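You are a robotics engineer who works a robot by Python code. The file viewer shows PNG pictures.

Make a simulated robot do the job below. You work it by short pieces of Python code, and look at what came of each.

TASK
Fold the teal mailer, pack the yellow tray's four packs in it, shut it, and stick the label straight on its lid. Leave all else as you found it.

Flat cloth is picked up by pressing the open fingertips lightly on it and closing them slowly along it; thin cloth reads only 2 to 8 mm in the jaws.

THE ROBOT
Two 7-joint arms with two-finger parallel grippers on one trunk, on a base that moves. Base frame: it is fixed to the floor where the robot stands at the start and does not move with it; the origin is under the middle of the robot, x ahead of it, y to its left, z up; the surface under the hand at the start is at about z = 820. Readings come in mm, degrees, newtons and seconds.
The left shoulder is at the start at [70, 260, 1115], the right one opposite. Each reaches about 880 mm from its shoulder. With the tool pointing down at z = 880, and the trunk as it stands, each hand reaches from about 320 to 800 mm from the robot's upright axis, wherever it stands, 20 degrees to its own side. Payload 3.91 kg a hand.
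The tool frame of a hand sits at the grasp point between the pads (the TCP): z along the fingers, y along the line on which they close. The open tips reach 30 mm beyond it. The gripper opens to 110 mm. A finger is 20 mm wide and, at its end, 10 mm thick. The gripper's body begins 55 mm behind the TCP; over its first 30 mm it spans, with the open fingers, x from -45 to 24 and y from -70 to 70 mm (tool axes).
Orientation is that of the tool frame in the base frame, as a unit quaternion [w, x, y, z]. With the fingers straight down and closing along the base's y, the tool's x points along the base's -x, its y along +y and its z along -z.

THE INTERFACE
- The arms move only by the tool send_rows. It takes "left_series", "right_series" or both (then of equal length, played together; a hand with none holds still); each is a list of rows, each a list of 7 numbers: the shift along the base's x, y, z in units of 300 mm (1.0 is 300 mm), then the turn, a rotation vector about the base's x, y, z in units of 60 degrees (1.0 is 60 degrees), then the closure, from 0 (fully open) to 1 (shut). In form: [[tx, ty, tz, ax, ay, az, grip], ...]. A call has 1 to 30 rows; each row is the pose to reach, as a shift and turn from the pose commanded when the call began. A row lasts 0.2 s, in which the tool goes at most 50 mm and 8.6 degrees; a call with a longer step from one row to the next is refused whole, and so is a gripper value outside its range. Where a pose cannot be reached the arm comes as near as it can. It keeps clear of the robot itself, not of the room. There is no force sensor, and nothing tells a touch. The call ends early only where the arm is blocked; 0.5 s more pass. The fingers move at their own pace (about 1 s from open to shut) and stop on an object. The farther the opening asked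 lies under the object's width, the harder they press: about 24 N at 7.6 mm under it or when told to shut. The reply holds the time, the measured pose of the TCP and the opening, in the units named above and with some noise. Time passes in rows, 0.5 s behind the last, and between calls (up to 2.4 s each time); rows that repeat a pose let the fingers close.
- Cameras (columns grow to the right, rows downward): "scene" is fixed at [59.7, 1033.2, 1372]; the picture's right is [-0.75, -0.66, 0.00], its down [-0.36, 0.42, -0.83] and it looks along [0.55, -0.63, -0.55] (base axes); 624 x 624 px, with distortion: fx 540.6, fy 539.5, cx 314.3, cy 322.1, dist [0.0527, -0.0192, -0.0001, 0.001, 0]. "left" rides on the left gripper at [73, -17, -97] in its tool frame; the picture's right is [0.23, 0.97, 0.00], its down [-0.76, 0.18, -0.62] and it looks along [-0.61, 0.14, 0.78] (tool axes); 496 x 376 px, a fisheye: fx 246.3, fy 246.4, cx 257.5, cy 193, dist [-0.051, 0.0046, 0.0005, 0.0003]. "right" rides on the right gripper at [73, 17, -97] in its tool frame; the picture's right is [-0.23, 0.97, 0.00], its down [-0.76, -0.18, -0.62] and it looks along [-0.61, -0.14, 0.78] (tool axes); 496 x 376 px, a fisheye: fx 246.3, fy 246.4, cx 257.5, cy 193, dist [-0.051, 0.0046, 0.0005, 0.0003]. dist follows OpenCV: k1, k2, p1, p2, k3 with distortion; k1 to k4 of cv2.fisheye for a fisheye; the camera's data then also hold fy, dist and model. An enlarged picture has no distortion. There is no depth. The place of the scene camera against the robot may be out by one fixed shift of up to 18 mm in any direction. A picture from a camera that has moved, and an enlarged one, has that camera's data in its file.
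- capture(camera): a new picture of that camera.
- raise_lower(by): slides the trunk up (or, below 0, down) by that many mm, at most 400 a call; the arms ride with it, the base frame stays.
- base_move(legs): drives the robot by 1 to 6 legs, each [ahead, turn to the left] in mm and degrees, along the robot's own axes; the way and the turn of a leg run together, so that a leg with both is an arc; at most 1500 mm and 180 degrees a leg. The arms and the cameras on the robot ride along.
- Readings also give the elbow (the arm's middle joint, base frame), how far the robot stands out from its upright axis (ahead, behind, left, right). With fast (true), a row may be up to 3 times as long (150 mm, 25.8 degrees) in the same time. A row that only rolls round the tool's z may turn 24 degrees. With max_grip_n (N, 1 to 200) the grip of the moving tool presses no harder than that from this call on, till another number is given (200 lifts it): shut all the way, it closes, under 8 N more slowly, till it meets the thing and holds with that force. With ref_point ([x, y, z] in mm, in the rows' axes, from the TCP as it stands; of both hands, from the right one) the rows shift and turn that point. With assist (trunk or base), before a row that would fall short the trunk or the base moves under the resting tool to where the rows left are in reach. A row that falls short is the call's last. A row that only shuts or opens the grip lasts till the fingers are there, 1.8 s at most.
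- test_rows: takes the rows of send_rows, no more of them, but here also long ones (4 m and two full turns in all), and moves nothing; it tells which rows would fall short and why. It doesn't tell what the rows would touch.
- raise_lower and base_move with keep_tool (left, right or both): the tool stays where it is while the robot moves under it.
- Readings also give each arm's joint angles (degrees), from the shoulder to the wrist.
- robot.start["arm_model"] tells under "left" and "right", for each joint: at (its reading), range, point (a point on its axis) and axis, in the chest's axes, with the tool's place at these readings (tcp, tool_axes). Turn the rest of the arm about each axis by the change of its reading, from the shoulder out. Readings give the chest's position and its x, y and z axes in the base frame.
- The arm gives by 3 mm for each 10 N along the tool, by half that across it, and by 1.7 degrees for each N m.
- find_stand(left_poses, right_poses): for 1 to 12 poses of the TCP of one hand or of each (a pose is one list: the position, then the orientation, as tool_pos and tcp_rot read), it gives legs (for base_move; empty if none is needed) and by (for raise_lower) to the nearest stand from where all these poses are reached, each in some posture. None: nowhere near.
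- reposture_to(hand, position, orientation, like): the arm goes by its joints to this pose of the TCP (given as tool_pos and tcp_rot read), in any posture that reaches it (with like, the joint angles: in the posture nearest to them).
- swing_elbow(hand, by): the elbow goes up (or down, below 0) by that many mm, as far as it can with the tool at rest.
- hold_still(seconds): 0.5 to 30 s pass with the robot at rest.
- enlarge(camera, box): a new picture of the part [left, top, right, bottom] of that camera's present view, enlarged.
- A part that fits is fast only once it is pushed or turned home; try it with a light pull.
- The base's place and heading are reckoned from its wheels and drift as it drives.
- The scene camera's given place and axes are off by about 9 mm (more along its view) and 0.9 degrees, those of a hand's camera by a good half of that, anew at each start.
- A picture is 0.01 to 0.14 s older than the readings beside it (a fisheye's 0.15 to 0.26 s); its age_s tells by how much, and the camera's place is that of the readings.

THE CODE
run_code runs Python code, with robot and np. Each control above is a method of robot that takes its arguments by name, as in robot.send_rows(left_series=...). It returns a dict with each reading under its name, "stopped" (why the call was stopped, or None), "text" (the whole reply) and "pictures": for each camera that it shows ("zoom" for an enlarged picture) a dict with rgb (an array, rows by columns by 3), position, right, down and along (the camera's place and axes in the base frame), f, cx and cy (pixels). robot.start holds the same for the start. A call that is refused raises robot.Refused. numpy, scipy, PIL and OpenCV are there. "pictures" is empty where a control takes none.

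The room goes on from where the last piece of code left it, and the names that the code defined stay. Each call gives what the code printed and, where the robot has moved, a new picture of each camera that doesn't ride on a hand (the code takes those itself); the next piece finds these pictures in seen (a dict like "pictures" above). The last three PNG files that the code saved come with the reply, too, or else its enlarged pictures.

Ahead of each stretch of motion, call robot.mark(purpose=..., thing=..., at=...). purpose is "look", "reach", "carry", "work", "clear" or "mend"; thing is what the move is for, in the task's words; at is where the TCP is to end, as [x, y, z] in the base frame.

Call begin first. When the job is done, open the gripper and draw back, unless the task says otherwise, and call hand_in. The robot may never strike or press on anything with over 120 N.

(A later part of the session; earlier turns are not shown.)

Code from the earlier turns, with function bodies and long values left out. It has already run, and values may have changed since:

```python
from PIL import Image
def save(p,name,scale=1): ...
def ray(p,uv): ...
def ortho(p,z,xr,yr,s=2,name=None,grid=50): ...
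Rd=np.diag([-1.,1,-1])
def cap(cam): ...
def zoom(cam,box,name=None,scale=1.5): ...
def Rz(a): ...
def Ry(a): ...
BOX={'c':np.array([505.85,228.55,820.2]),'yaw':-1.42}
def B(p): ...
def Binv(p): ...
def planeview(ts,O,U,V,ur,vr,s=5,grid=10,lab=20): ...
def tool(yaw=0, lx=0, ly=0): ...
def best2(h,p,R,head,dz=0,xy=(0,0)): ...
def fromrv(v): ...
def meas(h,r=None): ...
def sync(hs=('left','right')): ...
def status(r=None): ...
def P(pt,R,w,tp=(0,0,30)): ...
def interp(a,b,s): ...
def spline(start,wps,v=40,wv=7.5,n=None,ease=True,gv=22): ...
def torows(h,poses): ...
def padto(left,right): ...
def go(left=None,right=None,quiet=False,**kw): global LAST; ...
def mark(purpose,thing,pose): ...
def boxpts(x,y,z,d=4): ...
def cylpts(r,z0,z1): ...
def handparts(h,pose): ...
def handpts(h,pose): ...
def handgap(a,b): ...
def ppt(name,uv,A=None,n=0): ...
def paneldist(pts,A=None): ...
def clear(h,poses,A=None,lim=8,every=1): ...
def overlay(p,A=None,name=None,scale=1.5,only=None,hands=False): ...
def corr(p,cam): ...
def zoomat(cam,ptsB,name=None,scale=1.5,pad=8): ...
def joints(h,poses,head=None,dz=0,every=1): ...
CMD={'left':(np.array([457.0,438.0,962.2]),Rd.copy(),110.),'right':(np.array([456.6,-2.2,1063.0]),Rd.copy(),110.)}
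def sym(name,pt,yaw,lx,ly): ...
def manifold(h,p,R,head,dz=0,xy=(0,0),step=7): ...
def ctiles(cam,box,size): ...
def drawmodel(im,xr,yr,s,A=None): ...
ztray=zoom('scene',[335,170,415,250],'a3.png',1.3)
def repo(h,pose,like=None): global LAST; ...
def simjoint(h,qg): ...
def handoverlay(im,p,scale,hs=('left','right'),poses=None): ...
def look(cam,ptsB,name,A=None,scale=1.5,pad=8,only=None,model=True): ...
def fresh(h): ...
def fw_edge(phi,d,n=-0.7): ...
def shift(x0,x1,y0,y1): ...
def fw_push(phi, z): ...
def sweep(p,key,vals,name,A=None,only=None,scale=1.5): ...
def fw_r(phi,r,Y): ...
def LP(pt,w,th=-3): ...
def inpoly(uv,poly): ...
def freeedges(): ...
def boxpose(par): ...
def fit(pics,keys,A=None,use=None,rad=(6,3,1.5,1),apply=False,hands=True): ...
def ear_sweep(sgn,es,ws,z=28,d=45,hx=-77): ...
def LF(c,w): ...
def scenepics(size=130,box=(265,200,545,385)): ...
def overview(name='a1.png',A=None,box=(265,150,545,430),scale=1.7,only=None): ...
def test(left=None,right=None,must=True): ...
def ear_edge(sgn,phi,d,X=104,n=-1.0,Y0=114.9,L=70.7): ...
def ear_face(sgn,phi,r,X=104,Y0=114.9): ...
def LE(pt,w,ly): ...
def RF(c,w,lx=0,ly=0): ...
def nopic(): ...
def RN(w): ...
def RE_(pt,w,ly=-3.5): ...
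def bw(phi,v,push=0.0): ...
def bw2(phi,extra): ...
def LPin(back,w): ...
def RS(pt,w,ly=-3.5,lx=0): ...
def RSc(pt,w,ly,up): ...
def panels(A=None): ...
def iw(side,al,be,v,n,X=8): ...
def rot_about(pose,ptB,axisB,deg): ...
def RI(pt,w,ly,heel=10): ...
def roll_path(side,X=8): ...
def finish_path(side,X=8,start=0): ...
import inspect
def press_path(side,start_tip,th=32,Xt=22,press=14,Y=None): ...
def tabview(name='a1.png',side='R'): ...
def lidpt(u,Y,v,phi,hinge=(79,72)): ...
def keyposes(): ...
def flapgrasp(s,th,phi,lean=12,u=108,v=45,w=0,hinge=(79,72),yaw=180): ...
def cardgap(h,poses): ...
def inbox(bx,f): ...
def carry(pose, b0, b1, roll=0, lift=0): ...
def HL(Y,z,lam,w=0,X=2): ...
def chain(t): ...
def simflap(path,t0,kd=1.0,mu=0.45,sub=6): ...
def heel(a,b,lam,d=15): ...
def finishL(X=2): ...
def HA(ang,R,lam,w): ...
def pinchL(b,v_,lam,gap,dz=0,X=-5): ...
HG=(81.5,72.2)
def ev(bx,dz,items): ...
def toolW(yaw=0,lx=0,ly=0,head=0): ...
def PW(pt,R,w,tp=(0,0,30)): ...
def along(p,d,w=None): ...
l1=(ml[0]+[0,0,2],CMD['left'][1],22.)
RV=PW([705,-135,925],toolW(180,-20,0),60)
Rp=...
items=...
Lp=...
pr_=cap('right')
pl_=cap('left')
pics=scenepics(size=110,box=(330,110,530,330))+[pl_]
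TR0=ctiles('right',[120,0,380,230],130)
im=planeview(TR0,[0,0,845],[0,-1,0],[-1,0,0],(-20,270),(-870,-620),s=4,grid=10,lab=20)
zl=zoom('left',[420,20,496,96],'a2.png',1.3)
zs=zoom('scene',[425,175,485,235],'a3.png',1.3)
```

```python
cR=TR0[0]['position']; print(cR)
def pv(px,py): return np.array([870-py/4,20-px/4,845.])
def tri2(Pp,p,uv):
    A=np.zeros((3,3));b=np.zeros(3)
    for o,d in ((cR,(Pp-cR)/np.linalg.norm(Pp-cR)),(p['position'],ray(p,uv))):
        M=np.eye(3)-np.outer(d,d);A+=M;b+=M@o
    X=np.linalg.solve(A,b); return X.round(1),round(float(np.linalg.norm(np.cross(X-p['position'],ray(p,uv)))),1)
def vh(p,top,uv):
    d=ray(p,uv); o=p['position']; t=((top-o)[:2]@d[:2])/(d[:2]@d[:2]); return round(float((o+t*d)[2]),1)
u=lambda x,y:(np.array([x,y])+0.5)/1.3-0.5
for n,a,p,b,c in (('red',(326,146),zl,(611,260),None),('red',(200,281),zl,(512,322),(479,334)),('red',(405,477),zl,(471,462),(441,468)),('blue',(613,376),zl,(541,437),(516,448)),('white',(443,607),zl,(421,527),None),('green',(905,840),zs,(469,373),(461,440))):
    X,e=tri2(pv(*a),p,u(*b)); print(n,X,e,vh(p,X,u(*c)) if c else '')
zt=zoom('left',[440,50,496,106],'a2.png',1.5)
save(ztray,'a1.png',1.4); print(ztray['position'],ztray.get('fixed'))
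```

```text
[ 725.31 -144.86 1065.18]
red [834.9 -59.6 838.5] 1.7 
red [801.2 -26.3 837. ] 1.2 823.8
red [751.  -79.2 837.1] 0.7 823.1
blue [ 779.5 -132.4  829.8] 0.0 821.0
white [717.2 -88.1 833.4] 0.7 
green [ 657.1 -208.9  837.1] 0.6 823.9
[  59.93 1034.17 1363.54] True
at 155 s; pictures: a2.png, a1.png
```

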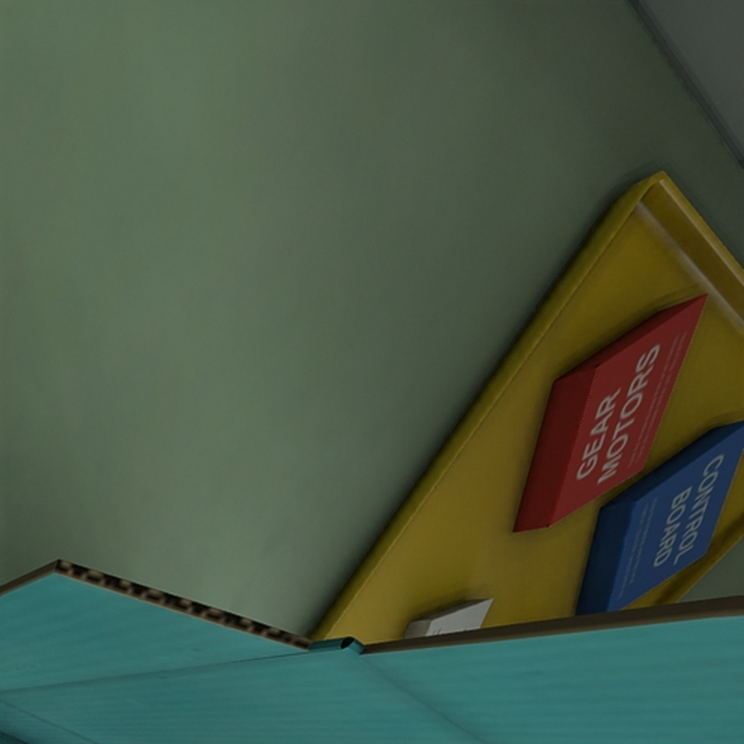

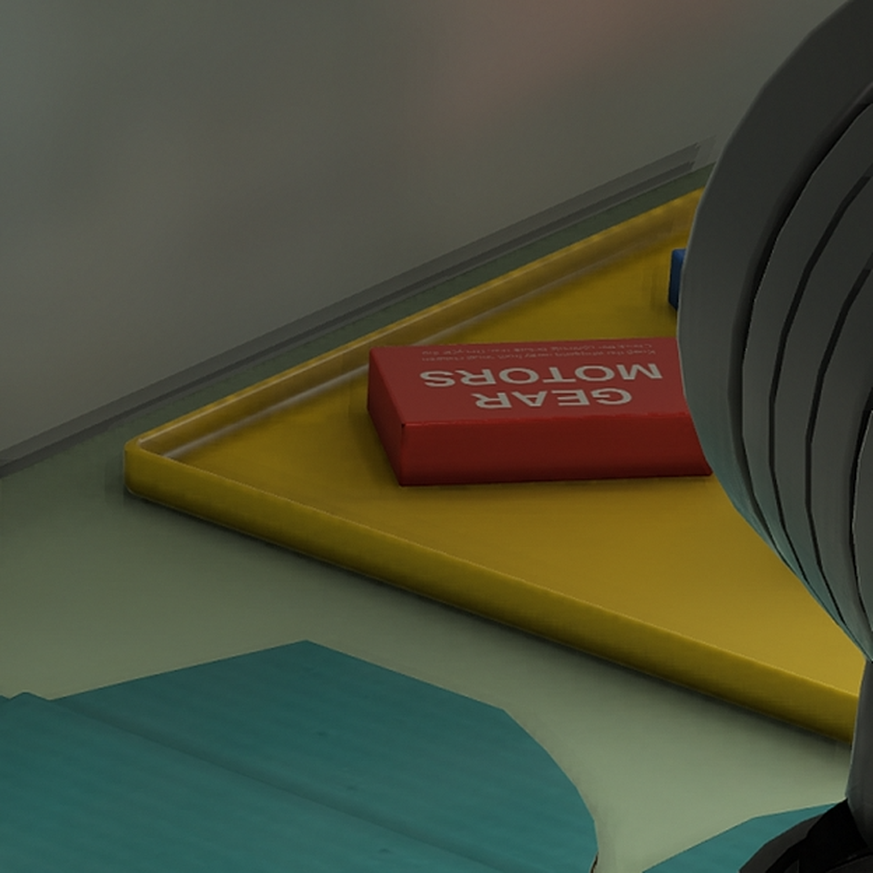

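```python
FLOOR=823.3
PK={'red':dict(c=(794.4,-68.9),head=-43.6,w=74,lean=24,to=(40,50),yaw=180,name='red pack (gear motors)'),
    'blue':dict(c=(777.5,-180.4),head=-36,w=77.6,lean=24,to=(38.5,-48),yaw=180,name='blue pack (control board)'),
    'green':dict(c=(689.3,-181.7),head=-18,w=70.2,lean=10,to=(-24,49),yaw=180,name='green pack (line sensors)'),
    'white':dict(c=(673.2,-91.1),head=30.4,w=39.8,lean=5,to=(-29,-46),yaw=270,name='white pack (jumper wires)')}
def pkposes(k):
    d=PK[k]; ln=np.radians(d['lean']); zt=1.5+10*np.sin(ln); off=np.array([4*np.tan(ln),0,zt])
    Rl=Ry(-d['lean'])@Rz(180)@Rd
    Hg=Rz(d['head']); g=PW(np.array([*d['c'],FLOOR])+Hg@off,Hg@Rl,d['w']+13)
    Hp=Rz(BOX['yaw']+d['yaw']-180); p=PW(B([*d['to'],3.3])+Hp@off,Hp@Rl,0)
    return g,p
def up(p,dz,w=None,dx=0,dy=0): return (p[0]+Rz(BOX['yaw'])@[dx,dy,dz],p[1],p[2] if w is None else w)
for k in PK:
    g,p=pkposes(k); print(k,[(int(o[0]),o[1].round().astype(int).tolist(),o[2].round().astype(int).tolist()) for ps in (g,p) for o in [best2('right',ps[0],ps[1],17.3)[0]]])
    clear('right',[(p[0],p[1],PK[k]['w']+7)],lim=14); print('  x max',handpts('right',g)[:,0].max().round(),'gap L',round(handgap(CMD['left'],up(p,80))))
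nopic()
```

```text
red [(12, [96, 1, -135, 33, -71, 16, 6], [502, -103, 1135]), (5, [101, -16, -111, 73, -78, -5, 22], [438, 5, 1173])]
right near: {('f+', 'base'): (1.8, 0), ('f+', 'table'): (4.8, 0), ('f-', 'base'): (1.8, 0), ('f-', 'BL'): (7.9, 0), ('f-', 'SL'): (10.8, 0), ('f-', 'TL'): (5.8, 0), ('f-', 'IL'): (4.3, 0), ('f-', 'table'): (4.8, 0), ('body', 'SL'): (10.2, 0), ('body', 'TL'): (5.0, 0), ('body', 'IL'): (4.9, 0), ('cam', 'Lid'): (6.4, 0)}
  x max 839.0 gap L 62
blue [(16, [103, 25, -128, 67, -67, 0, 5], [517, -258, 1179]), (16, [111, -7, -122, 101, -67, -5, 38], [461, -56, 1234])]
right near: {('f+', 'base'): (1.8, 0), ('f+', 'BR'): (8.1, 0), ('f+', 'SR'): (10.2, 0), ('f+', 'TR'): (5.2, 0), ('f+', 'IR'): (3.7, 0), ('f+', 'table'): (4.8, 0), ('f-', 'base'): (1.8, 0), ('f-', 'table'): (4.8, 0), ('body', 'SR'): (11.2, 0), ('body', 'TR'): (6.0, 0), ('body', 'IR'): (5.7, 0), ('cam', 'Lid'): (7.8, 0)}
  x max 819.0 gap L 159
green [(17, [108, 38, -124, 87, -67, 5, -6], [499, -338, 1194]), (6, [101, -15, -107, 77, -77, 6, 24], [444, -3, 1175])]
right near: {('f+', 'base'): (1.8, 0), ('f+', 'table'): (4.8, 0), ('f-', 'base'): (1.8, 0), ('f-', 'FL'): (10.8, 0), ('f-', 'SL'): (13.9, 0), ('f-', 'TL'): (8.8, 0), ('f-', 'IL'): (7.6, 0), ('f-', 'table'): (4.8, 0), ('body', 'F'): (10.6, 0), ('body', 'TL'): (13.0, 0), ('body', 'IL'): (13.8, 0)}
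  x max 767.0 gap L 66
white [(19, [108, 28, -127, 84, -60, 15, -47], [509, -277, 1206]), (25, [108, 3, -115, 104, -59, 9, -58], [491, -113, 1217])]
right near: {('f+', 'base'): (1.8, 0), ('f+', 'table'): (4.8, 0), ('f-', 'base'): (1.8, 0), ('f-', 'F'): (8.0, 0), ('f-', 'table'): (4.8, 0)}
  x max 771.0 gap L 123
at 155 s; pictures: none.png
```

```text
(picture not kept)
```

```python
PK['red']['to']=(35,48.5); PK['blue']['to']=(35,-47); PK['green']['to']=(-26,47); PK['white']['to']=(-31,-46)
g,p=pkposes('red')
Rp=spline(CMD['right'],[up(g,48),up(g,16),g],v=32,wv=8)
Rp+=[(g[0],g[1],0.)]
test(right=Rp)
mark('reach',PK['red']['name'],g)
go(right=Rp,max_grip_n=15)
save(cap('right'),'a1.png',2)
```

```text
TEST: every row is in reach
left tipB [ -5.4 209.  205. ] meas-cmd [-0.9 -0.5  0.1] [-0.   0.2  0. ] w 23.4 q [ 131   24 -126   88  -62   36  -41]
right tipB [ 321.8 -211.5   10.2] meas-cmd [-1.6  2.4  1.5] [ 0.   0.1 -0. ] w 73.3 q [  96    0 -134   30  -72   17    5]
t 157.9 stopped None chest [-0.1, -0.6, 1115.5]
at 158 s; pictures: scene, a1.png
```

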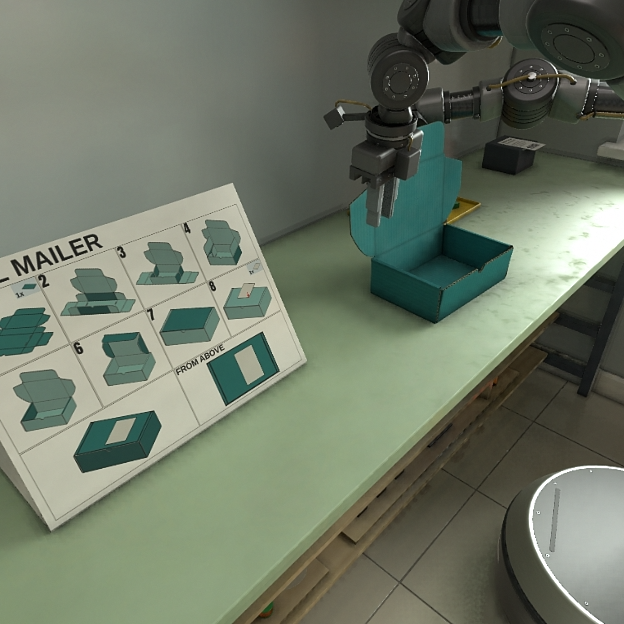

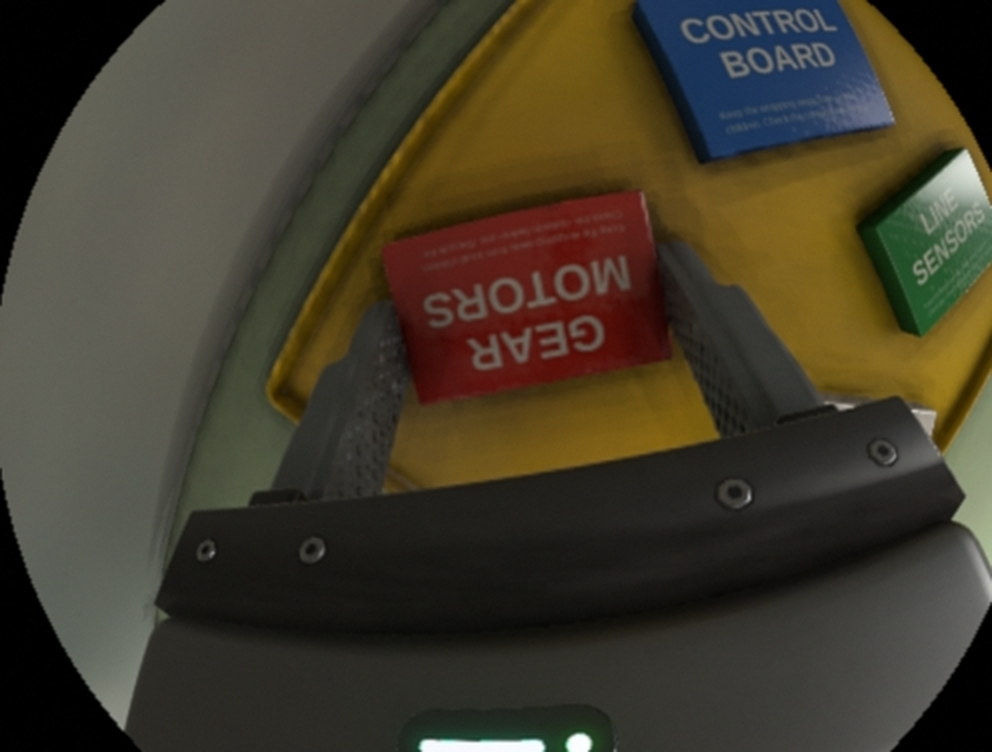

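```python
def carrypath(k,g,p,dzp=0.8):
    p=up(p,dzp); g=(g[0],g[1],0.); zt=Binv(p[0]+p[1]@[0,0,30])
    def at(ptB,f): R=interp(g,p,f)[1]; return P(ptB,R,0)
    gB=Binv(g[0]+g[1]@[0,0,30])
    wps=[up(g,35),at([gB[0]*0.62+10,min(gB[1],-290)*0.98,95],0.35),at([15,-235,108],0.75),at([min(zt[0]-30,-15),-125,108],0.95),at([zt[0]-6,zt[1]*0.85,80],1),up(p,25),p]
    return spline(g,wps,v=42,wv=8),p
def forearm(h,poses,every=2):
    res=99
    for ps in poses[::every]:
        o=best2(h,ps[0],ps[1],17.3)[0]; wr=ps[0]-ps[1][:,2]*190; pts=np.linspace(wr,o[2],12)
        res=min(res,min(paneldist(pts).values())-60)
    return round(res)
def place(k,g,p,dzp=0.8):
    Rp,p=carrypath(k,g,p,dzp); wk=PK[k]['w']
    clear('right',[(a,b,wk) for a,b,c in Rp],lim=12); print('forearm',forearm('right',Rp),'gap L',round(min(handgap(CMD['left'],(a,b,wk)) for a,b,c in Rp[-8:])),len(Rp))
    test(right=Rp); return Rp,p
Rp,p=place('red',g,p,1.5)
mark('carry',PK['red']['name'],p)
go(right=Rp)
save(cap('right'),'a1.png',2); z=zoomat('scene',[[-90,-130,0],[90,130,0],[90,-130,150],[-90,130,0]],'a3.png')
```

```text
right near: {('f-', 'TL'): (10.8, 19), ('f-', 'IL'): (9.3, 19), ('f+', 'base'): (3.3, 19), ('f+', 'table'): (6.3, 19), ('f-', 'base'): (3.3, 19), ('f-', 'table'): (6.3, 19), ('body', 'TL'): (7.1, 19), ('body', 'IL'): (7.0, 19), ('cam', 'Lid'): (11.5, 19)}
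forearm 50 gap L 70 20
TEST: every row is in reach
left tipB [ -5.5 209.2 205.1] meas-cmd [-1.  -0.3  0.2] [-0.   0.2  0. ] w 23.4 q [ 131   24 -126   89  -62   36  -41]
right tipB [36.1 49.9  9.9] meas-cmd [-0.7  1.5 -0.5] [-0.  -0.2 -0.4] w 73.2 q [ 108  -20 -123   77  -67    4   29]
t 162.5 stopped None chest [0.1, -0.8, 1116.2]
at 163 s; pictures: scene, a1.png, a3.png
```

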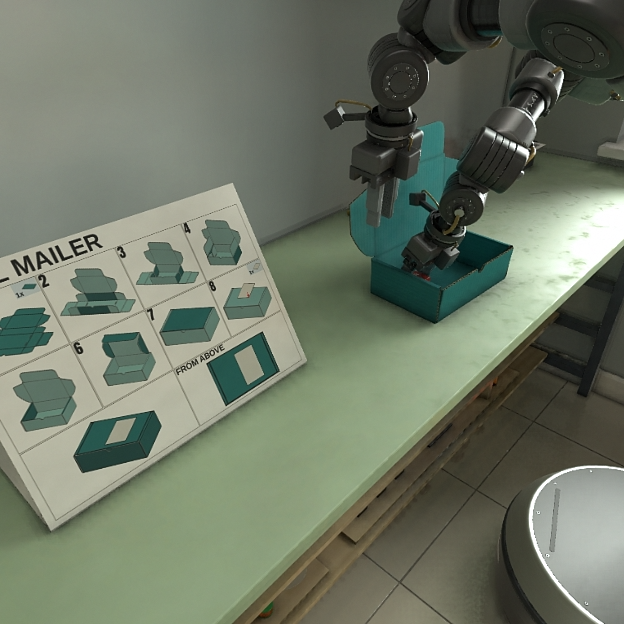

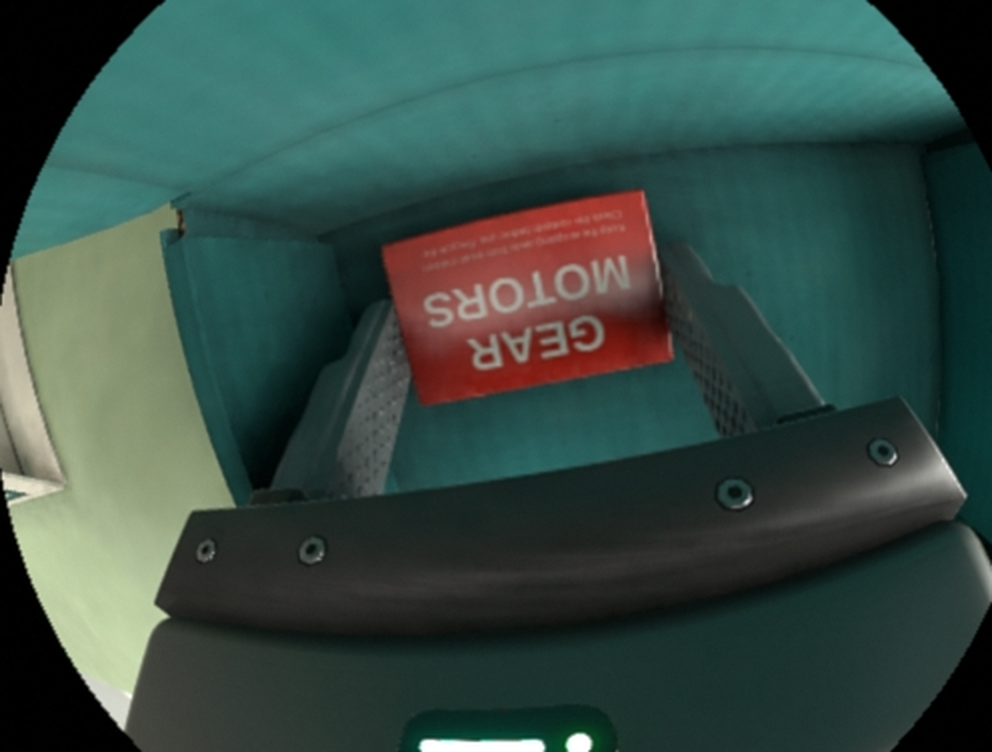

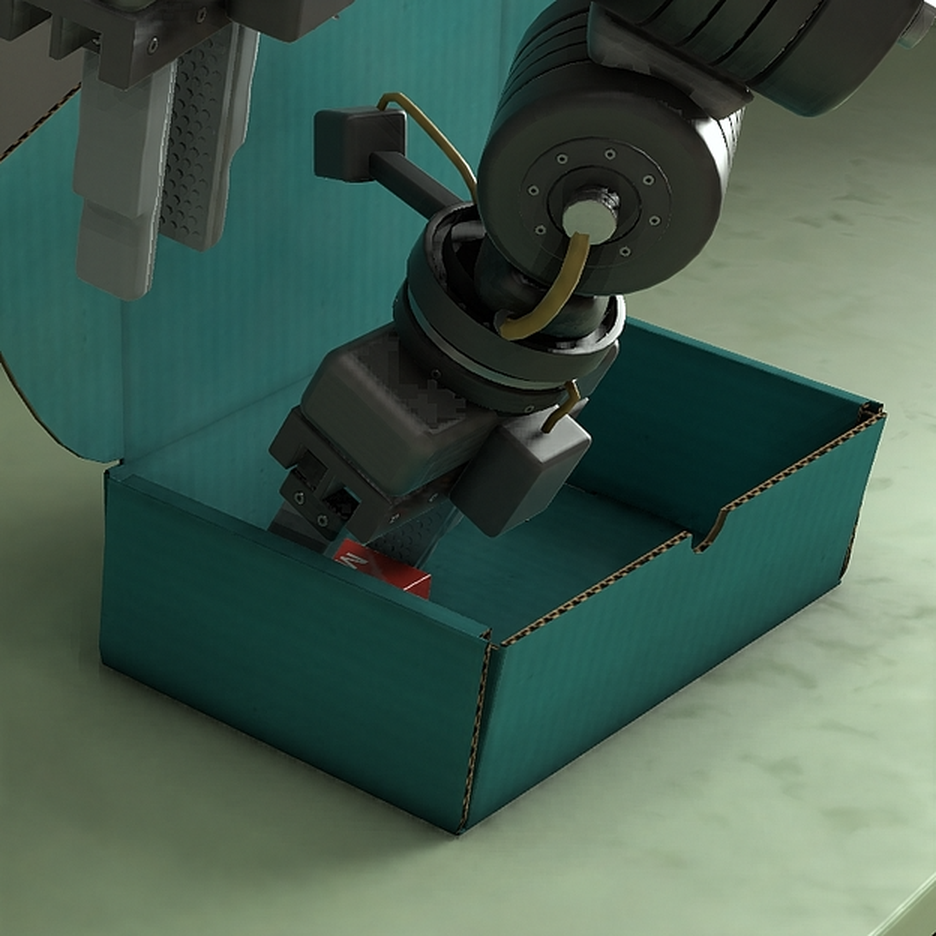

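```python
def fetch(kprev,p,k):
    g,pn=pkposes(k); g=up(g,-0.7); wo=PK[kprev]['w']+6.5; p=(p[0],p[1],wo); zt=Binv(p[0]+p[1]@[0,0,30]); gB=Binv(g[0]+g[1]@[0,0,30])
    def at(ptB,f,w): R=interp(p,g,f)[1]; return P(ptB,R,w)
    wps=[up(p,28,dy=-np.sign(zt[1])*1.5),at([zt[0]-8,zt[1]*0.8,82],0,wo),at([min(zt[0]-30,-15),-125,108],0.1,wo),at([15,-240,105],0.35,g[2]),at([gB[0]*0.62+10,min(gB[1],-290)*0.98,88],0.75,g[2]),up(g,42),up(g,15),g]
    Rp=[p]+spline(p,wps,v=44,wv=8)+[(g[0],g[1],0.)]
    clear('right',Rp[:-1],lim=8); print('forearm',forearm('right',Rp),len(Rp)); test(right=Rp)
    mark('clear',PK[kprev]['name'],Rp[3]); 
    return Rp,g,pn
Rp,g,pn=fetch('red',p,'blue')
mark('reach',PK['blue']['name'],g)
go(right=Rp)
save(cap('right'),'a1.png',2)
```

```text
right near: {('f+', 'base'): (3.3, 0), ('f+', 'table'): (3.9, 18), ('f-', 'base'): (3.3, 0), ('f-', 'TL'): (7.6, 0), ('f-', 'IL'): (6.1, 0), ('f-', 'table'): (3.9, 18), ('body', 'TL'): (7.1, 0), ('body', 'IL'): (7.0, 0)}
forearm 81 20
TEST: every row is in reach
left tipB [ -5.4 209.  205. ] meas-cmd [-0.9 -0.5  0.1] [-0.   0.2  0. ] w 23.4 q [ 131   24 -126   88  -62   37  -42]
right tipB [ 315.7 -324.8    9.5] meas-cmd [-0.3  1.5  1.5] [-0.1 -0.1  0.2] w 77.1 q [ 105   24 -130   67  -65    2    6]
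t 167.9 stopped None chest [-0.8, -0.1, 1113.8]
at 168 s; pictures: scene, a1.png
```

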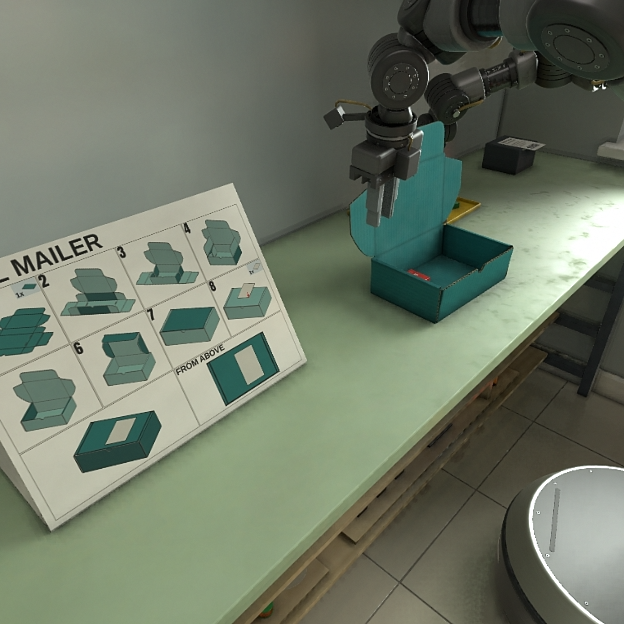

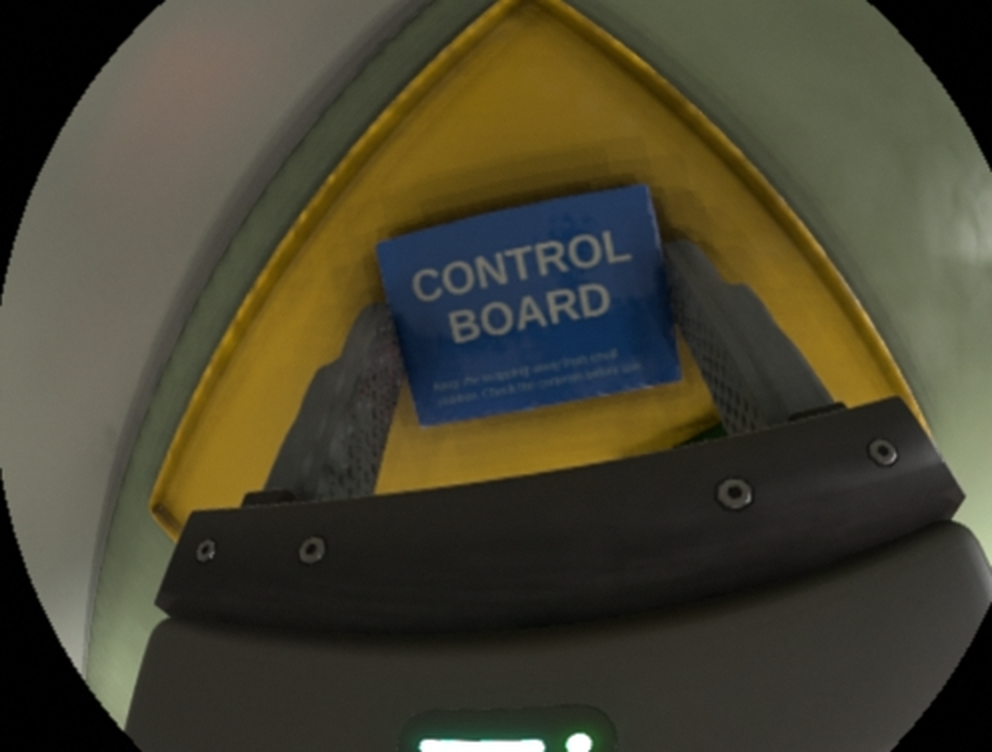

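```python
PK['blue']['to']=(35,-46); _,pn=pkposes('blue')
Rp,p=place('blue',g,pn,0.4)
mark('carry',PK['blue']['name'],p)
go(right=Rp)
pr_=cap('right'); save(pr_,'a1.png',2)
z=zoomat('right',[[60,110,0],[-60,110,0],[60,110,40]],'a2.png')
```

```text
right near: {('f+', 'TR'): (10.7, 16), ('f+', 'IR'): (9.2, 16), ('f+', 'base'): (2.2, 16), ('f+', 'table'): (5.2, 16), ('f-', 'base'): (2.2, 16), ('f-', 'table'): (5.2, 16), ('body', 'TR'): (8.0, 16), ('body', 'IR'): (7.4, 16), ('cam', 'Lid'): (11.4, 16)}
forearm 80 gap L 154 17
TEST: every row is in reach
left tipB [ -5.4 209.4 205. ] meas-cmd [-0.9 -0.1  0.1] [-0.   0.2  0. ] w 23.4 q [ 131   24 -126   88  -62   37  -42]
right tipB [ 35.8 -45.    9.9] meas-cmd [-1.   1.   0.6] [-0.  -0.   0.1] w 77.1 q [ 112   -8 -123  102  -66   -4   38]
t 171.8 stopped None chest [0.0, 0.5, 1114.4]
at 172 s; pictures: scene, a1.png, a2.png
```

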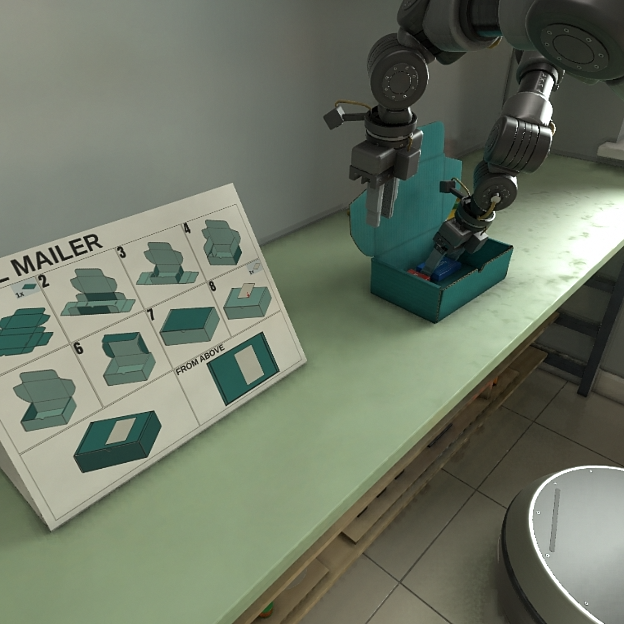

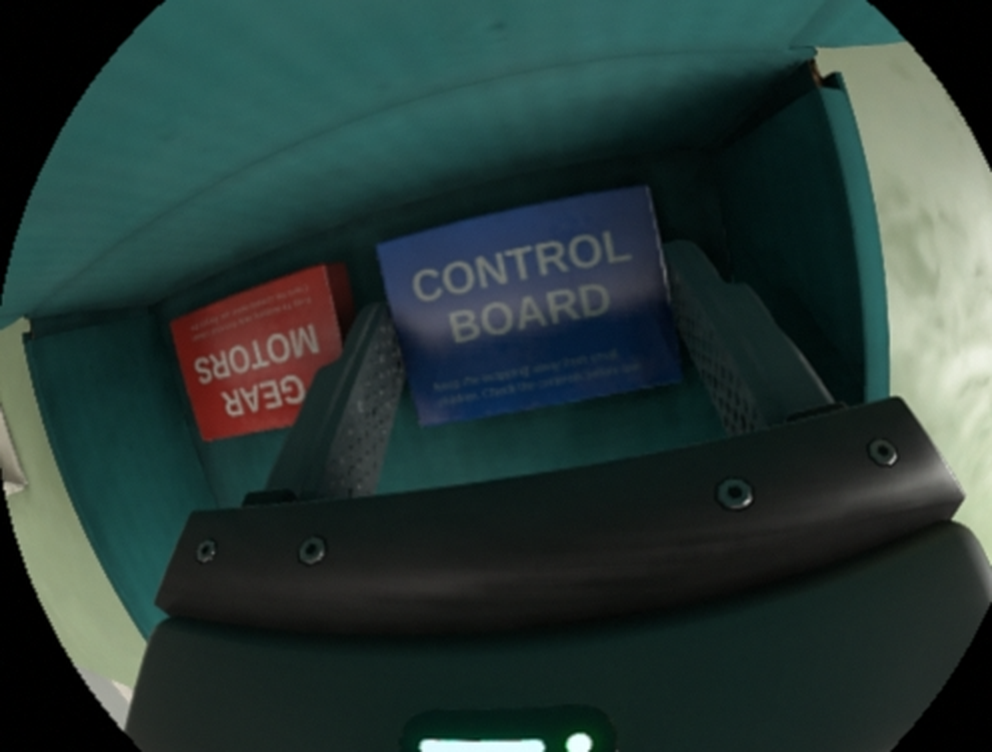

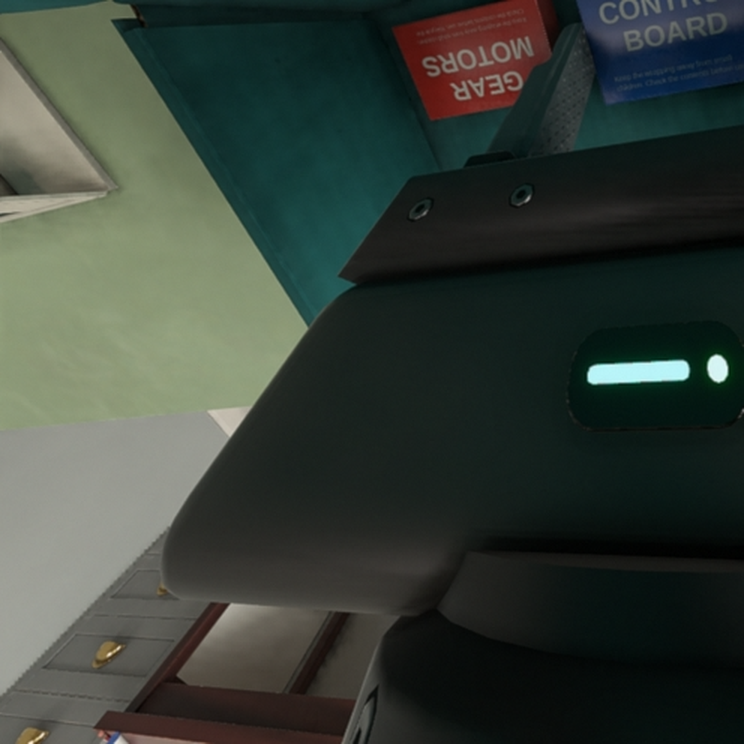

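```python
z=zoomat('right',[[-10,110,0],[-58,110,0],[-30,110,20]],'a2.png',pad=10)
Rp,g,pn=fetch('blue',p,'green')
mark('reach',PK['green']['name'],g)
go(right=Rp)
save(cap('right'),'a1.png',2)
```

```text
right near: {('f+', 'base'): (2.2, 0), ('f+', 'TR'): (7.4, 0), ('f+', 'IR'): (5.9, 0), ('f+', 'table'): (3.9, 15), ('f-', 'base'): (2.2, 0), ('f-', 'table'): (3.9, 15), ('body', 'IR'): (7.4, 0)}
forearm 80 17
TEST: every row is in reach
left tipB [ -5.4 209.1 205. ] meas-cmd [-0.9 -0.5  0.1] [0.1 0.2 0.1] w 23.4 q [ 131   24 -126   89  -62   36  -41]
right tipB [ 227.9 -332.7    6.7] meas-cmd [0.6 1.5 1. ] [-0.2  0.   0.2] w 68.7 q [ 109   36 -126   87  -65    6   -5]
t 176.7 stopped None chest [0.6, 0.1, 1116.3]
at 177 s; pictures: scene, a2.png, a1.png
```

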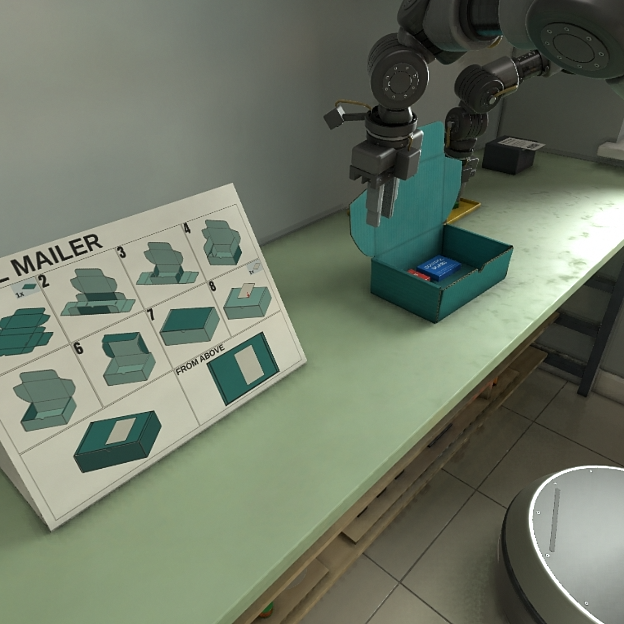

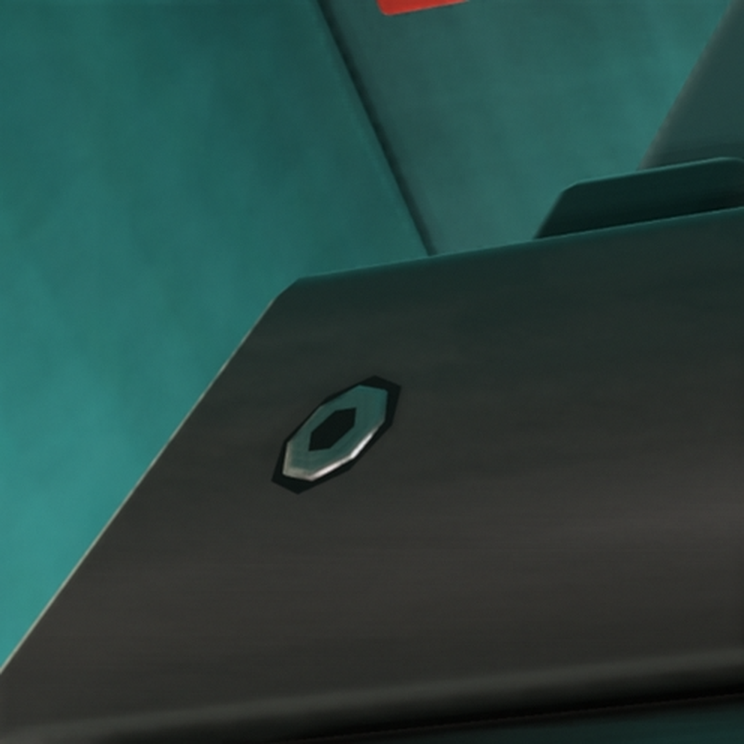

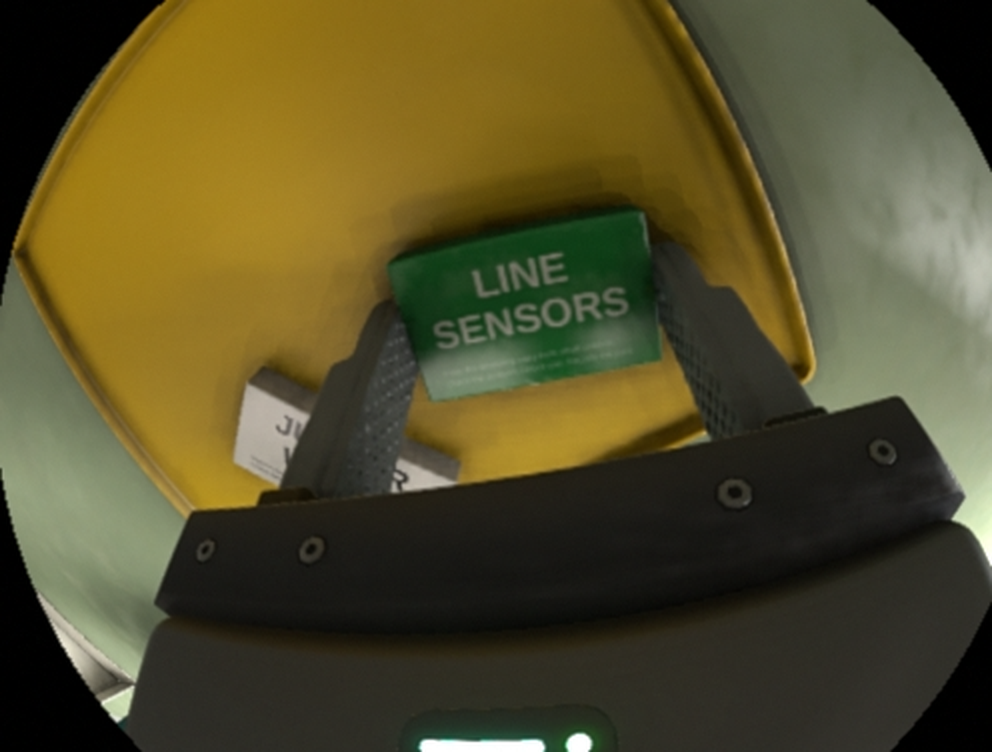

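```python
def carrypath(k,g,p,dzp=0.8):
    p=up(p,dzp); g=(g[0],g[1],0.); zt=Binv(p[0]+p[1]@[0,0,30])
    def at(ptB,f): R=interp(g,p,f)[1]; return P(ptB,R,0)
    gB=Binv(g[0]+g[1]@[0,0,30])
    wps=[up(g,35),at([gB[0]*0.55,-305,90],0.3),at([-5,-245,106],0.7),at([-32,-125,106],0.95),at([zt[0],zt[1]*0.85,80],1),up(p,25),p]
    return spline(g,wps,v=42,wv=8),p
Rp,p=place('green',g,pn,0.0)
```

```text
right near: {('f+', 'base'): (1.8, 16), ('f+', 'table'): (4.8, 16), ('f-', 'base'): (1.8, 16), ('f-', 'table'): (4.8, 16), ('body', 'F'): (11.1, 16)}
forearm 92 gap L 71 17
TEST: every row is in reach
at 177 s; pictures: scene
```

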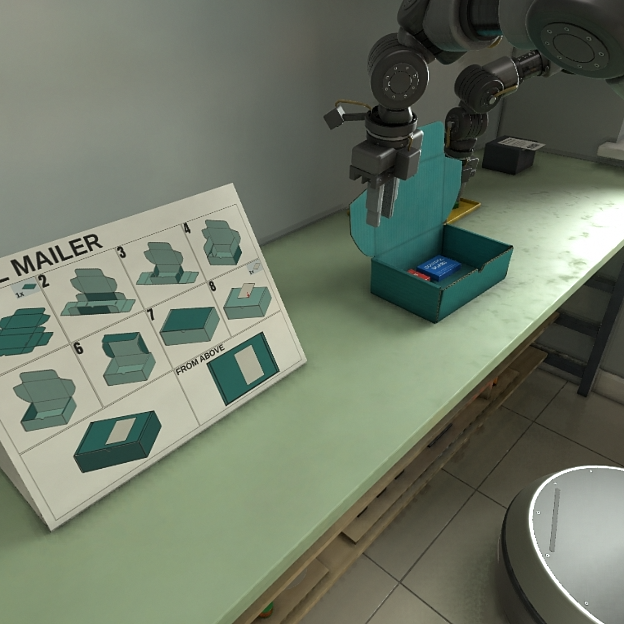

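```python
mark('carry',PK['green']['name'],p)
go(right=Rp)
pr_=cap('right'); save(pr_,'a1.png',2)
z=zoomat('right',[[-20,110,0],[-58,110,0],[-30,110,20]],'a2.png',pad=10)
z=zoomat('right',[[-20,-110,0],[-58,-110,0],[-30,-110,20]],'a3.png',pad=10)
```

```text
left tipB [ -6.3 208.5 205.7] meas-cmd [-1.8 -1.   0.8] [-0.   0.1  0.1] w 23.4 q [ 131   24 -126   88  -62   37  -42]
right tipB [-23.9  49.2   7.4] meas-cmd [1.4 2.3 0.8] [-0.3 -0.1 -0.1] w 68.5 q [ 109  -18 -118   81  -64   14   30]
t 180.6 stopped None chest [0.4, -0.2, 1114.0]
at 181 s; pictures: scene, a1.png, a2.png, a3.png
```

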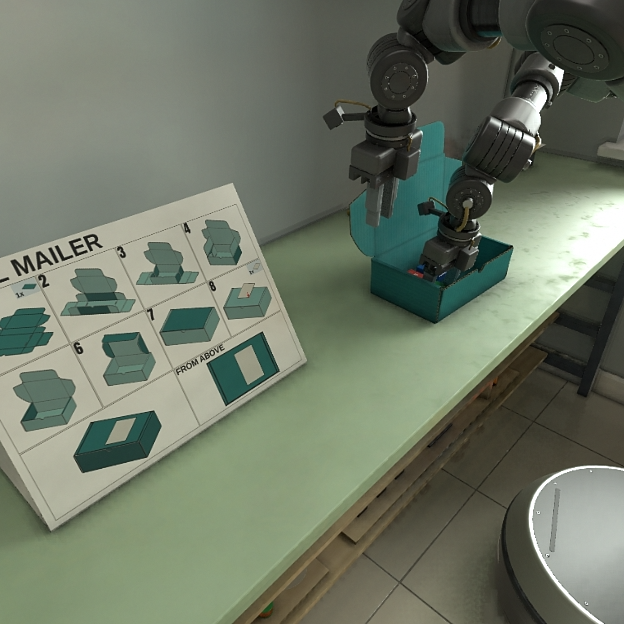

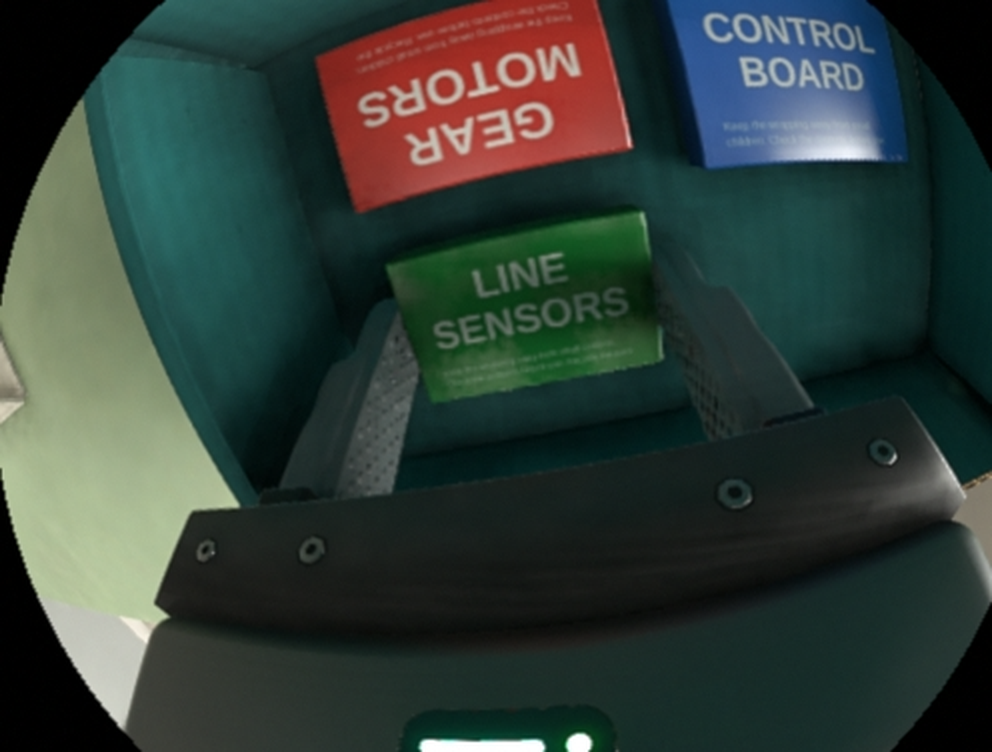

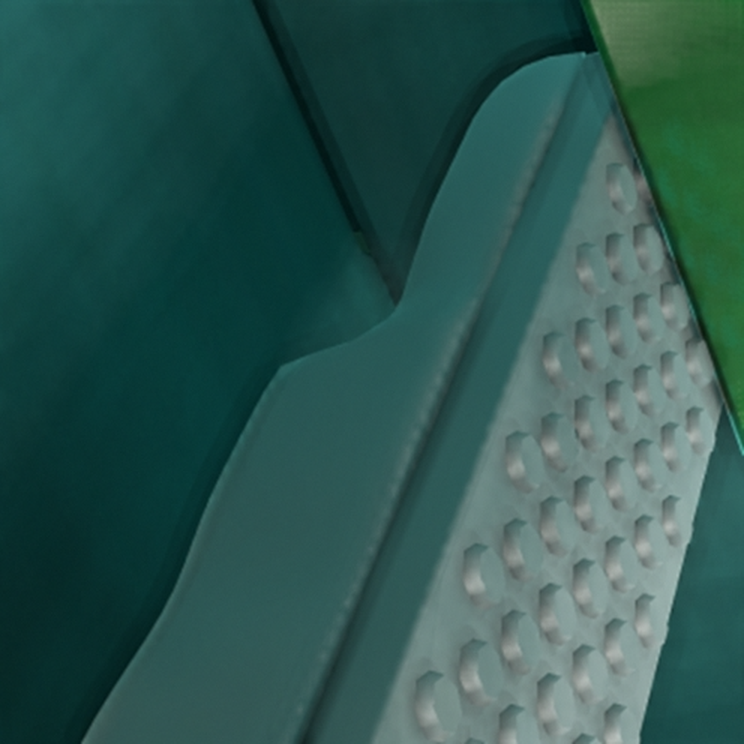

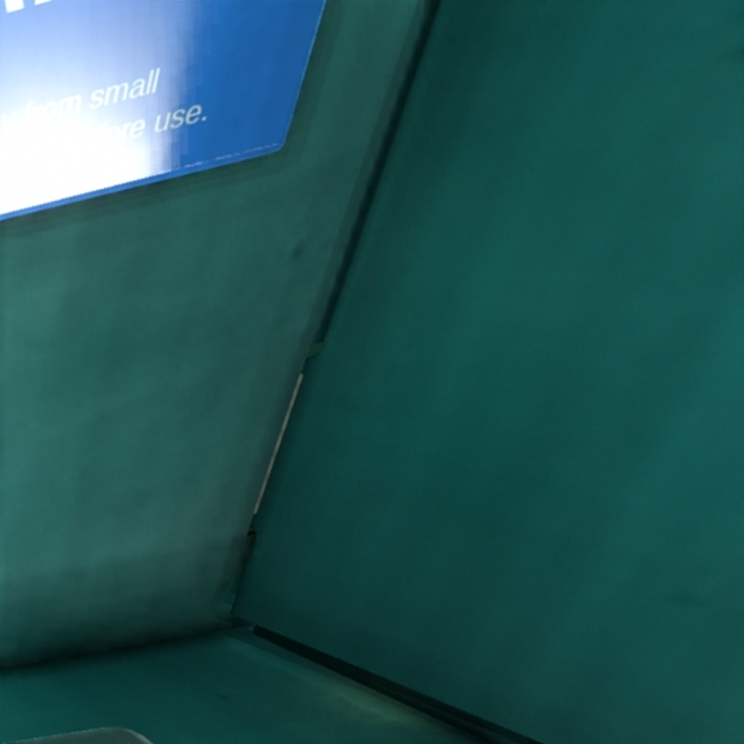

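```python
Q=Rz(BOX['yaw']); print(Binv(pr_['position']))
za=zoomat('right',[[15,110,0],[62,110,0],[30,110,12]],'a1.png',pad=4)
zb=zoomat('right',[[15,-110,0],[62,-110,0],[30,-110,12]],pad=4)
zc=zoomat('right',[[-15,-110,0],[-62,-110,0],[-30,-110,12]],pad=4)
def enh(im): 
    a=np.asarray(im).astype(float); return Image.fromarray(np.clip(255*(a/255*2.2)**0.8,0,255).astype(np.uint8))
ims=[enh(planeview([z_],B([0,y,0]),Q@[1,0,0],Q@[0,0,-1],xr,(-12,3),s=20,grid=0)) for z_,y,xr in ((za,109.5,(12,62)),(zb,-109.5,(12,62)),(zc,-109.5,(-62,-12)))]
o=Image.new('RGB',(1000,900))
for i,im in enumerate(ims): o.paste(im,(0,300*i))
o.save('a2.png')
```

```text
[ 18.39  38.43 141.13]
at 181 s; pictures: a1.png, a2.png
```

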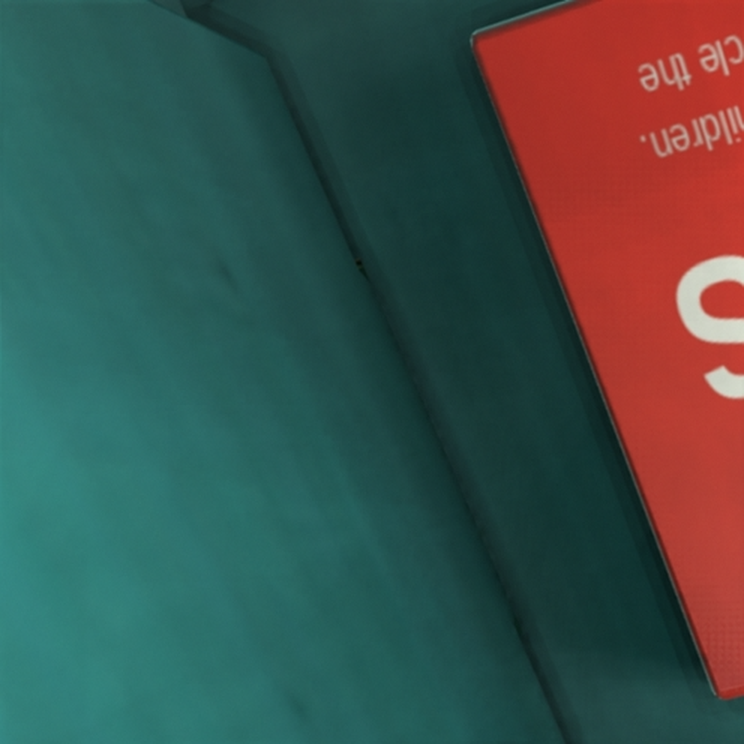

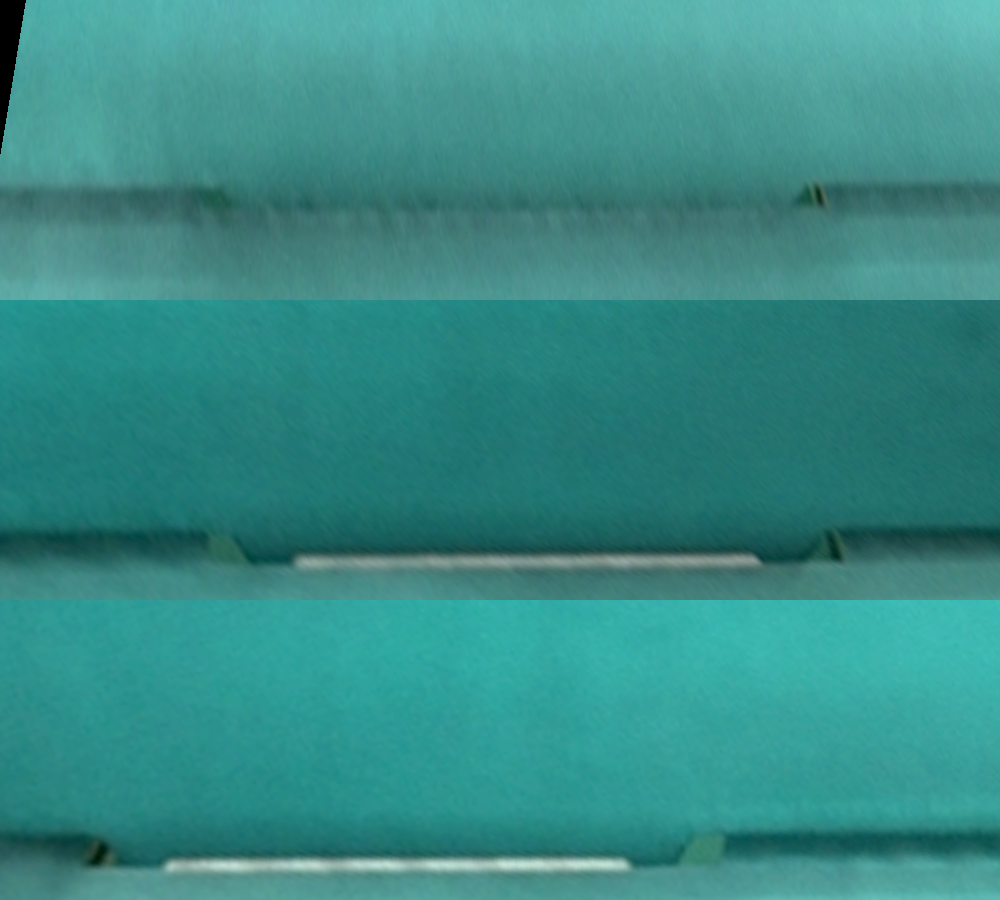

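```python
def fetch(kprev,p,k):
    g,pn=pkposes(k); g=up(g,-0.7); wo=PK[kprev]['w']+6.5; p=(p[0],p[1],wo); zt=Binv(p[0]+p[1]@[0,0,30]); gB=Binv(g[0]+g[1]@[0,0,30])
    def at(ptB,f,w): R=interp(p,g,f)[1]; return P(ptB,R,w)
    wps=[up(p,28,dy=-1.5),at([zt[0],zt[1]*0.8,82],0,wo),at([-32,-125,104],0.05,wo),at([-5,-245,102],0.2,g[2]),at([gB[0]*0.6,-285,80],0.7,g[2]),up(g,40),up(g,15),g]
    Rp=[p]+spline(p,wps,v=44,wv=8)+[(g[0],g[1],0.)]
    clear('right',Rp[:-1],lim=25); print('forearm',forearm('right',Rp),len(Rp)); test(right=Rp)
    return Rp,g,pn
Rp,g,pn=fetch('green',p,'white')
```

```text
right near: {('f+', 'base'): (1.8, 0), ('f+', 'table'): (3.9, 16), ('f-', 'base'): (1.8, 0), ('f-', 'FL'): (13.0, 0), ('f-', 'SL'): (16.2, 0), ('f-', 'TL'): (11.0, 0), ('f-', 'IL'): (9.8, 0), ('f-', 'table'): (3.9, 16), ('body', 'F'): (11.1, 0), ('body', 'FL'): (17.9, 0), ('body', 'SL'): (18.2, 0), ('body', 'TL'): (13.9, 0), ('body', 'IL'): (14.5, 0)}
forearm 72 18
TEST: every row is in reach
at 181 s; pictures: scene
```

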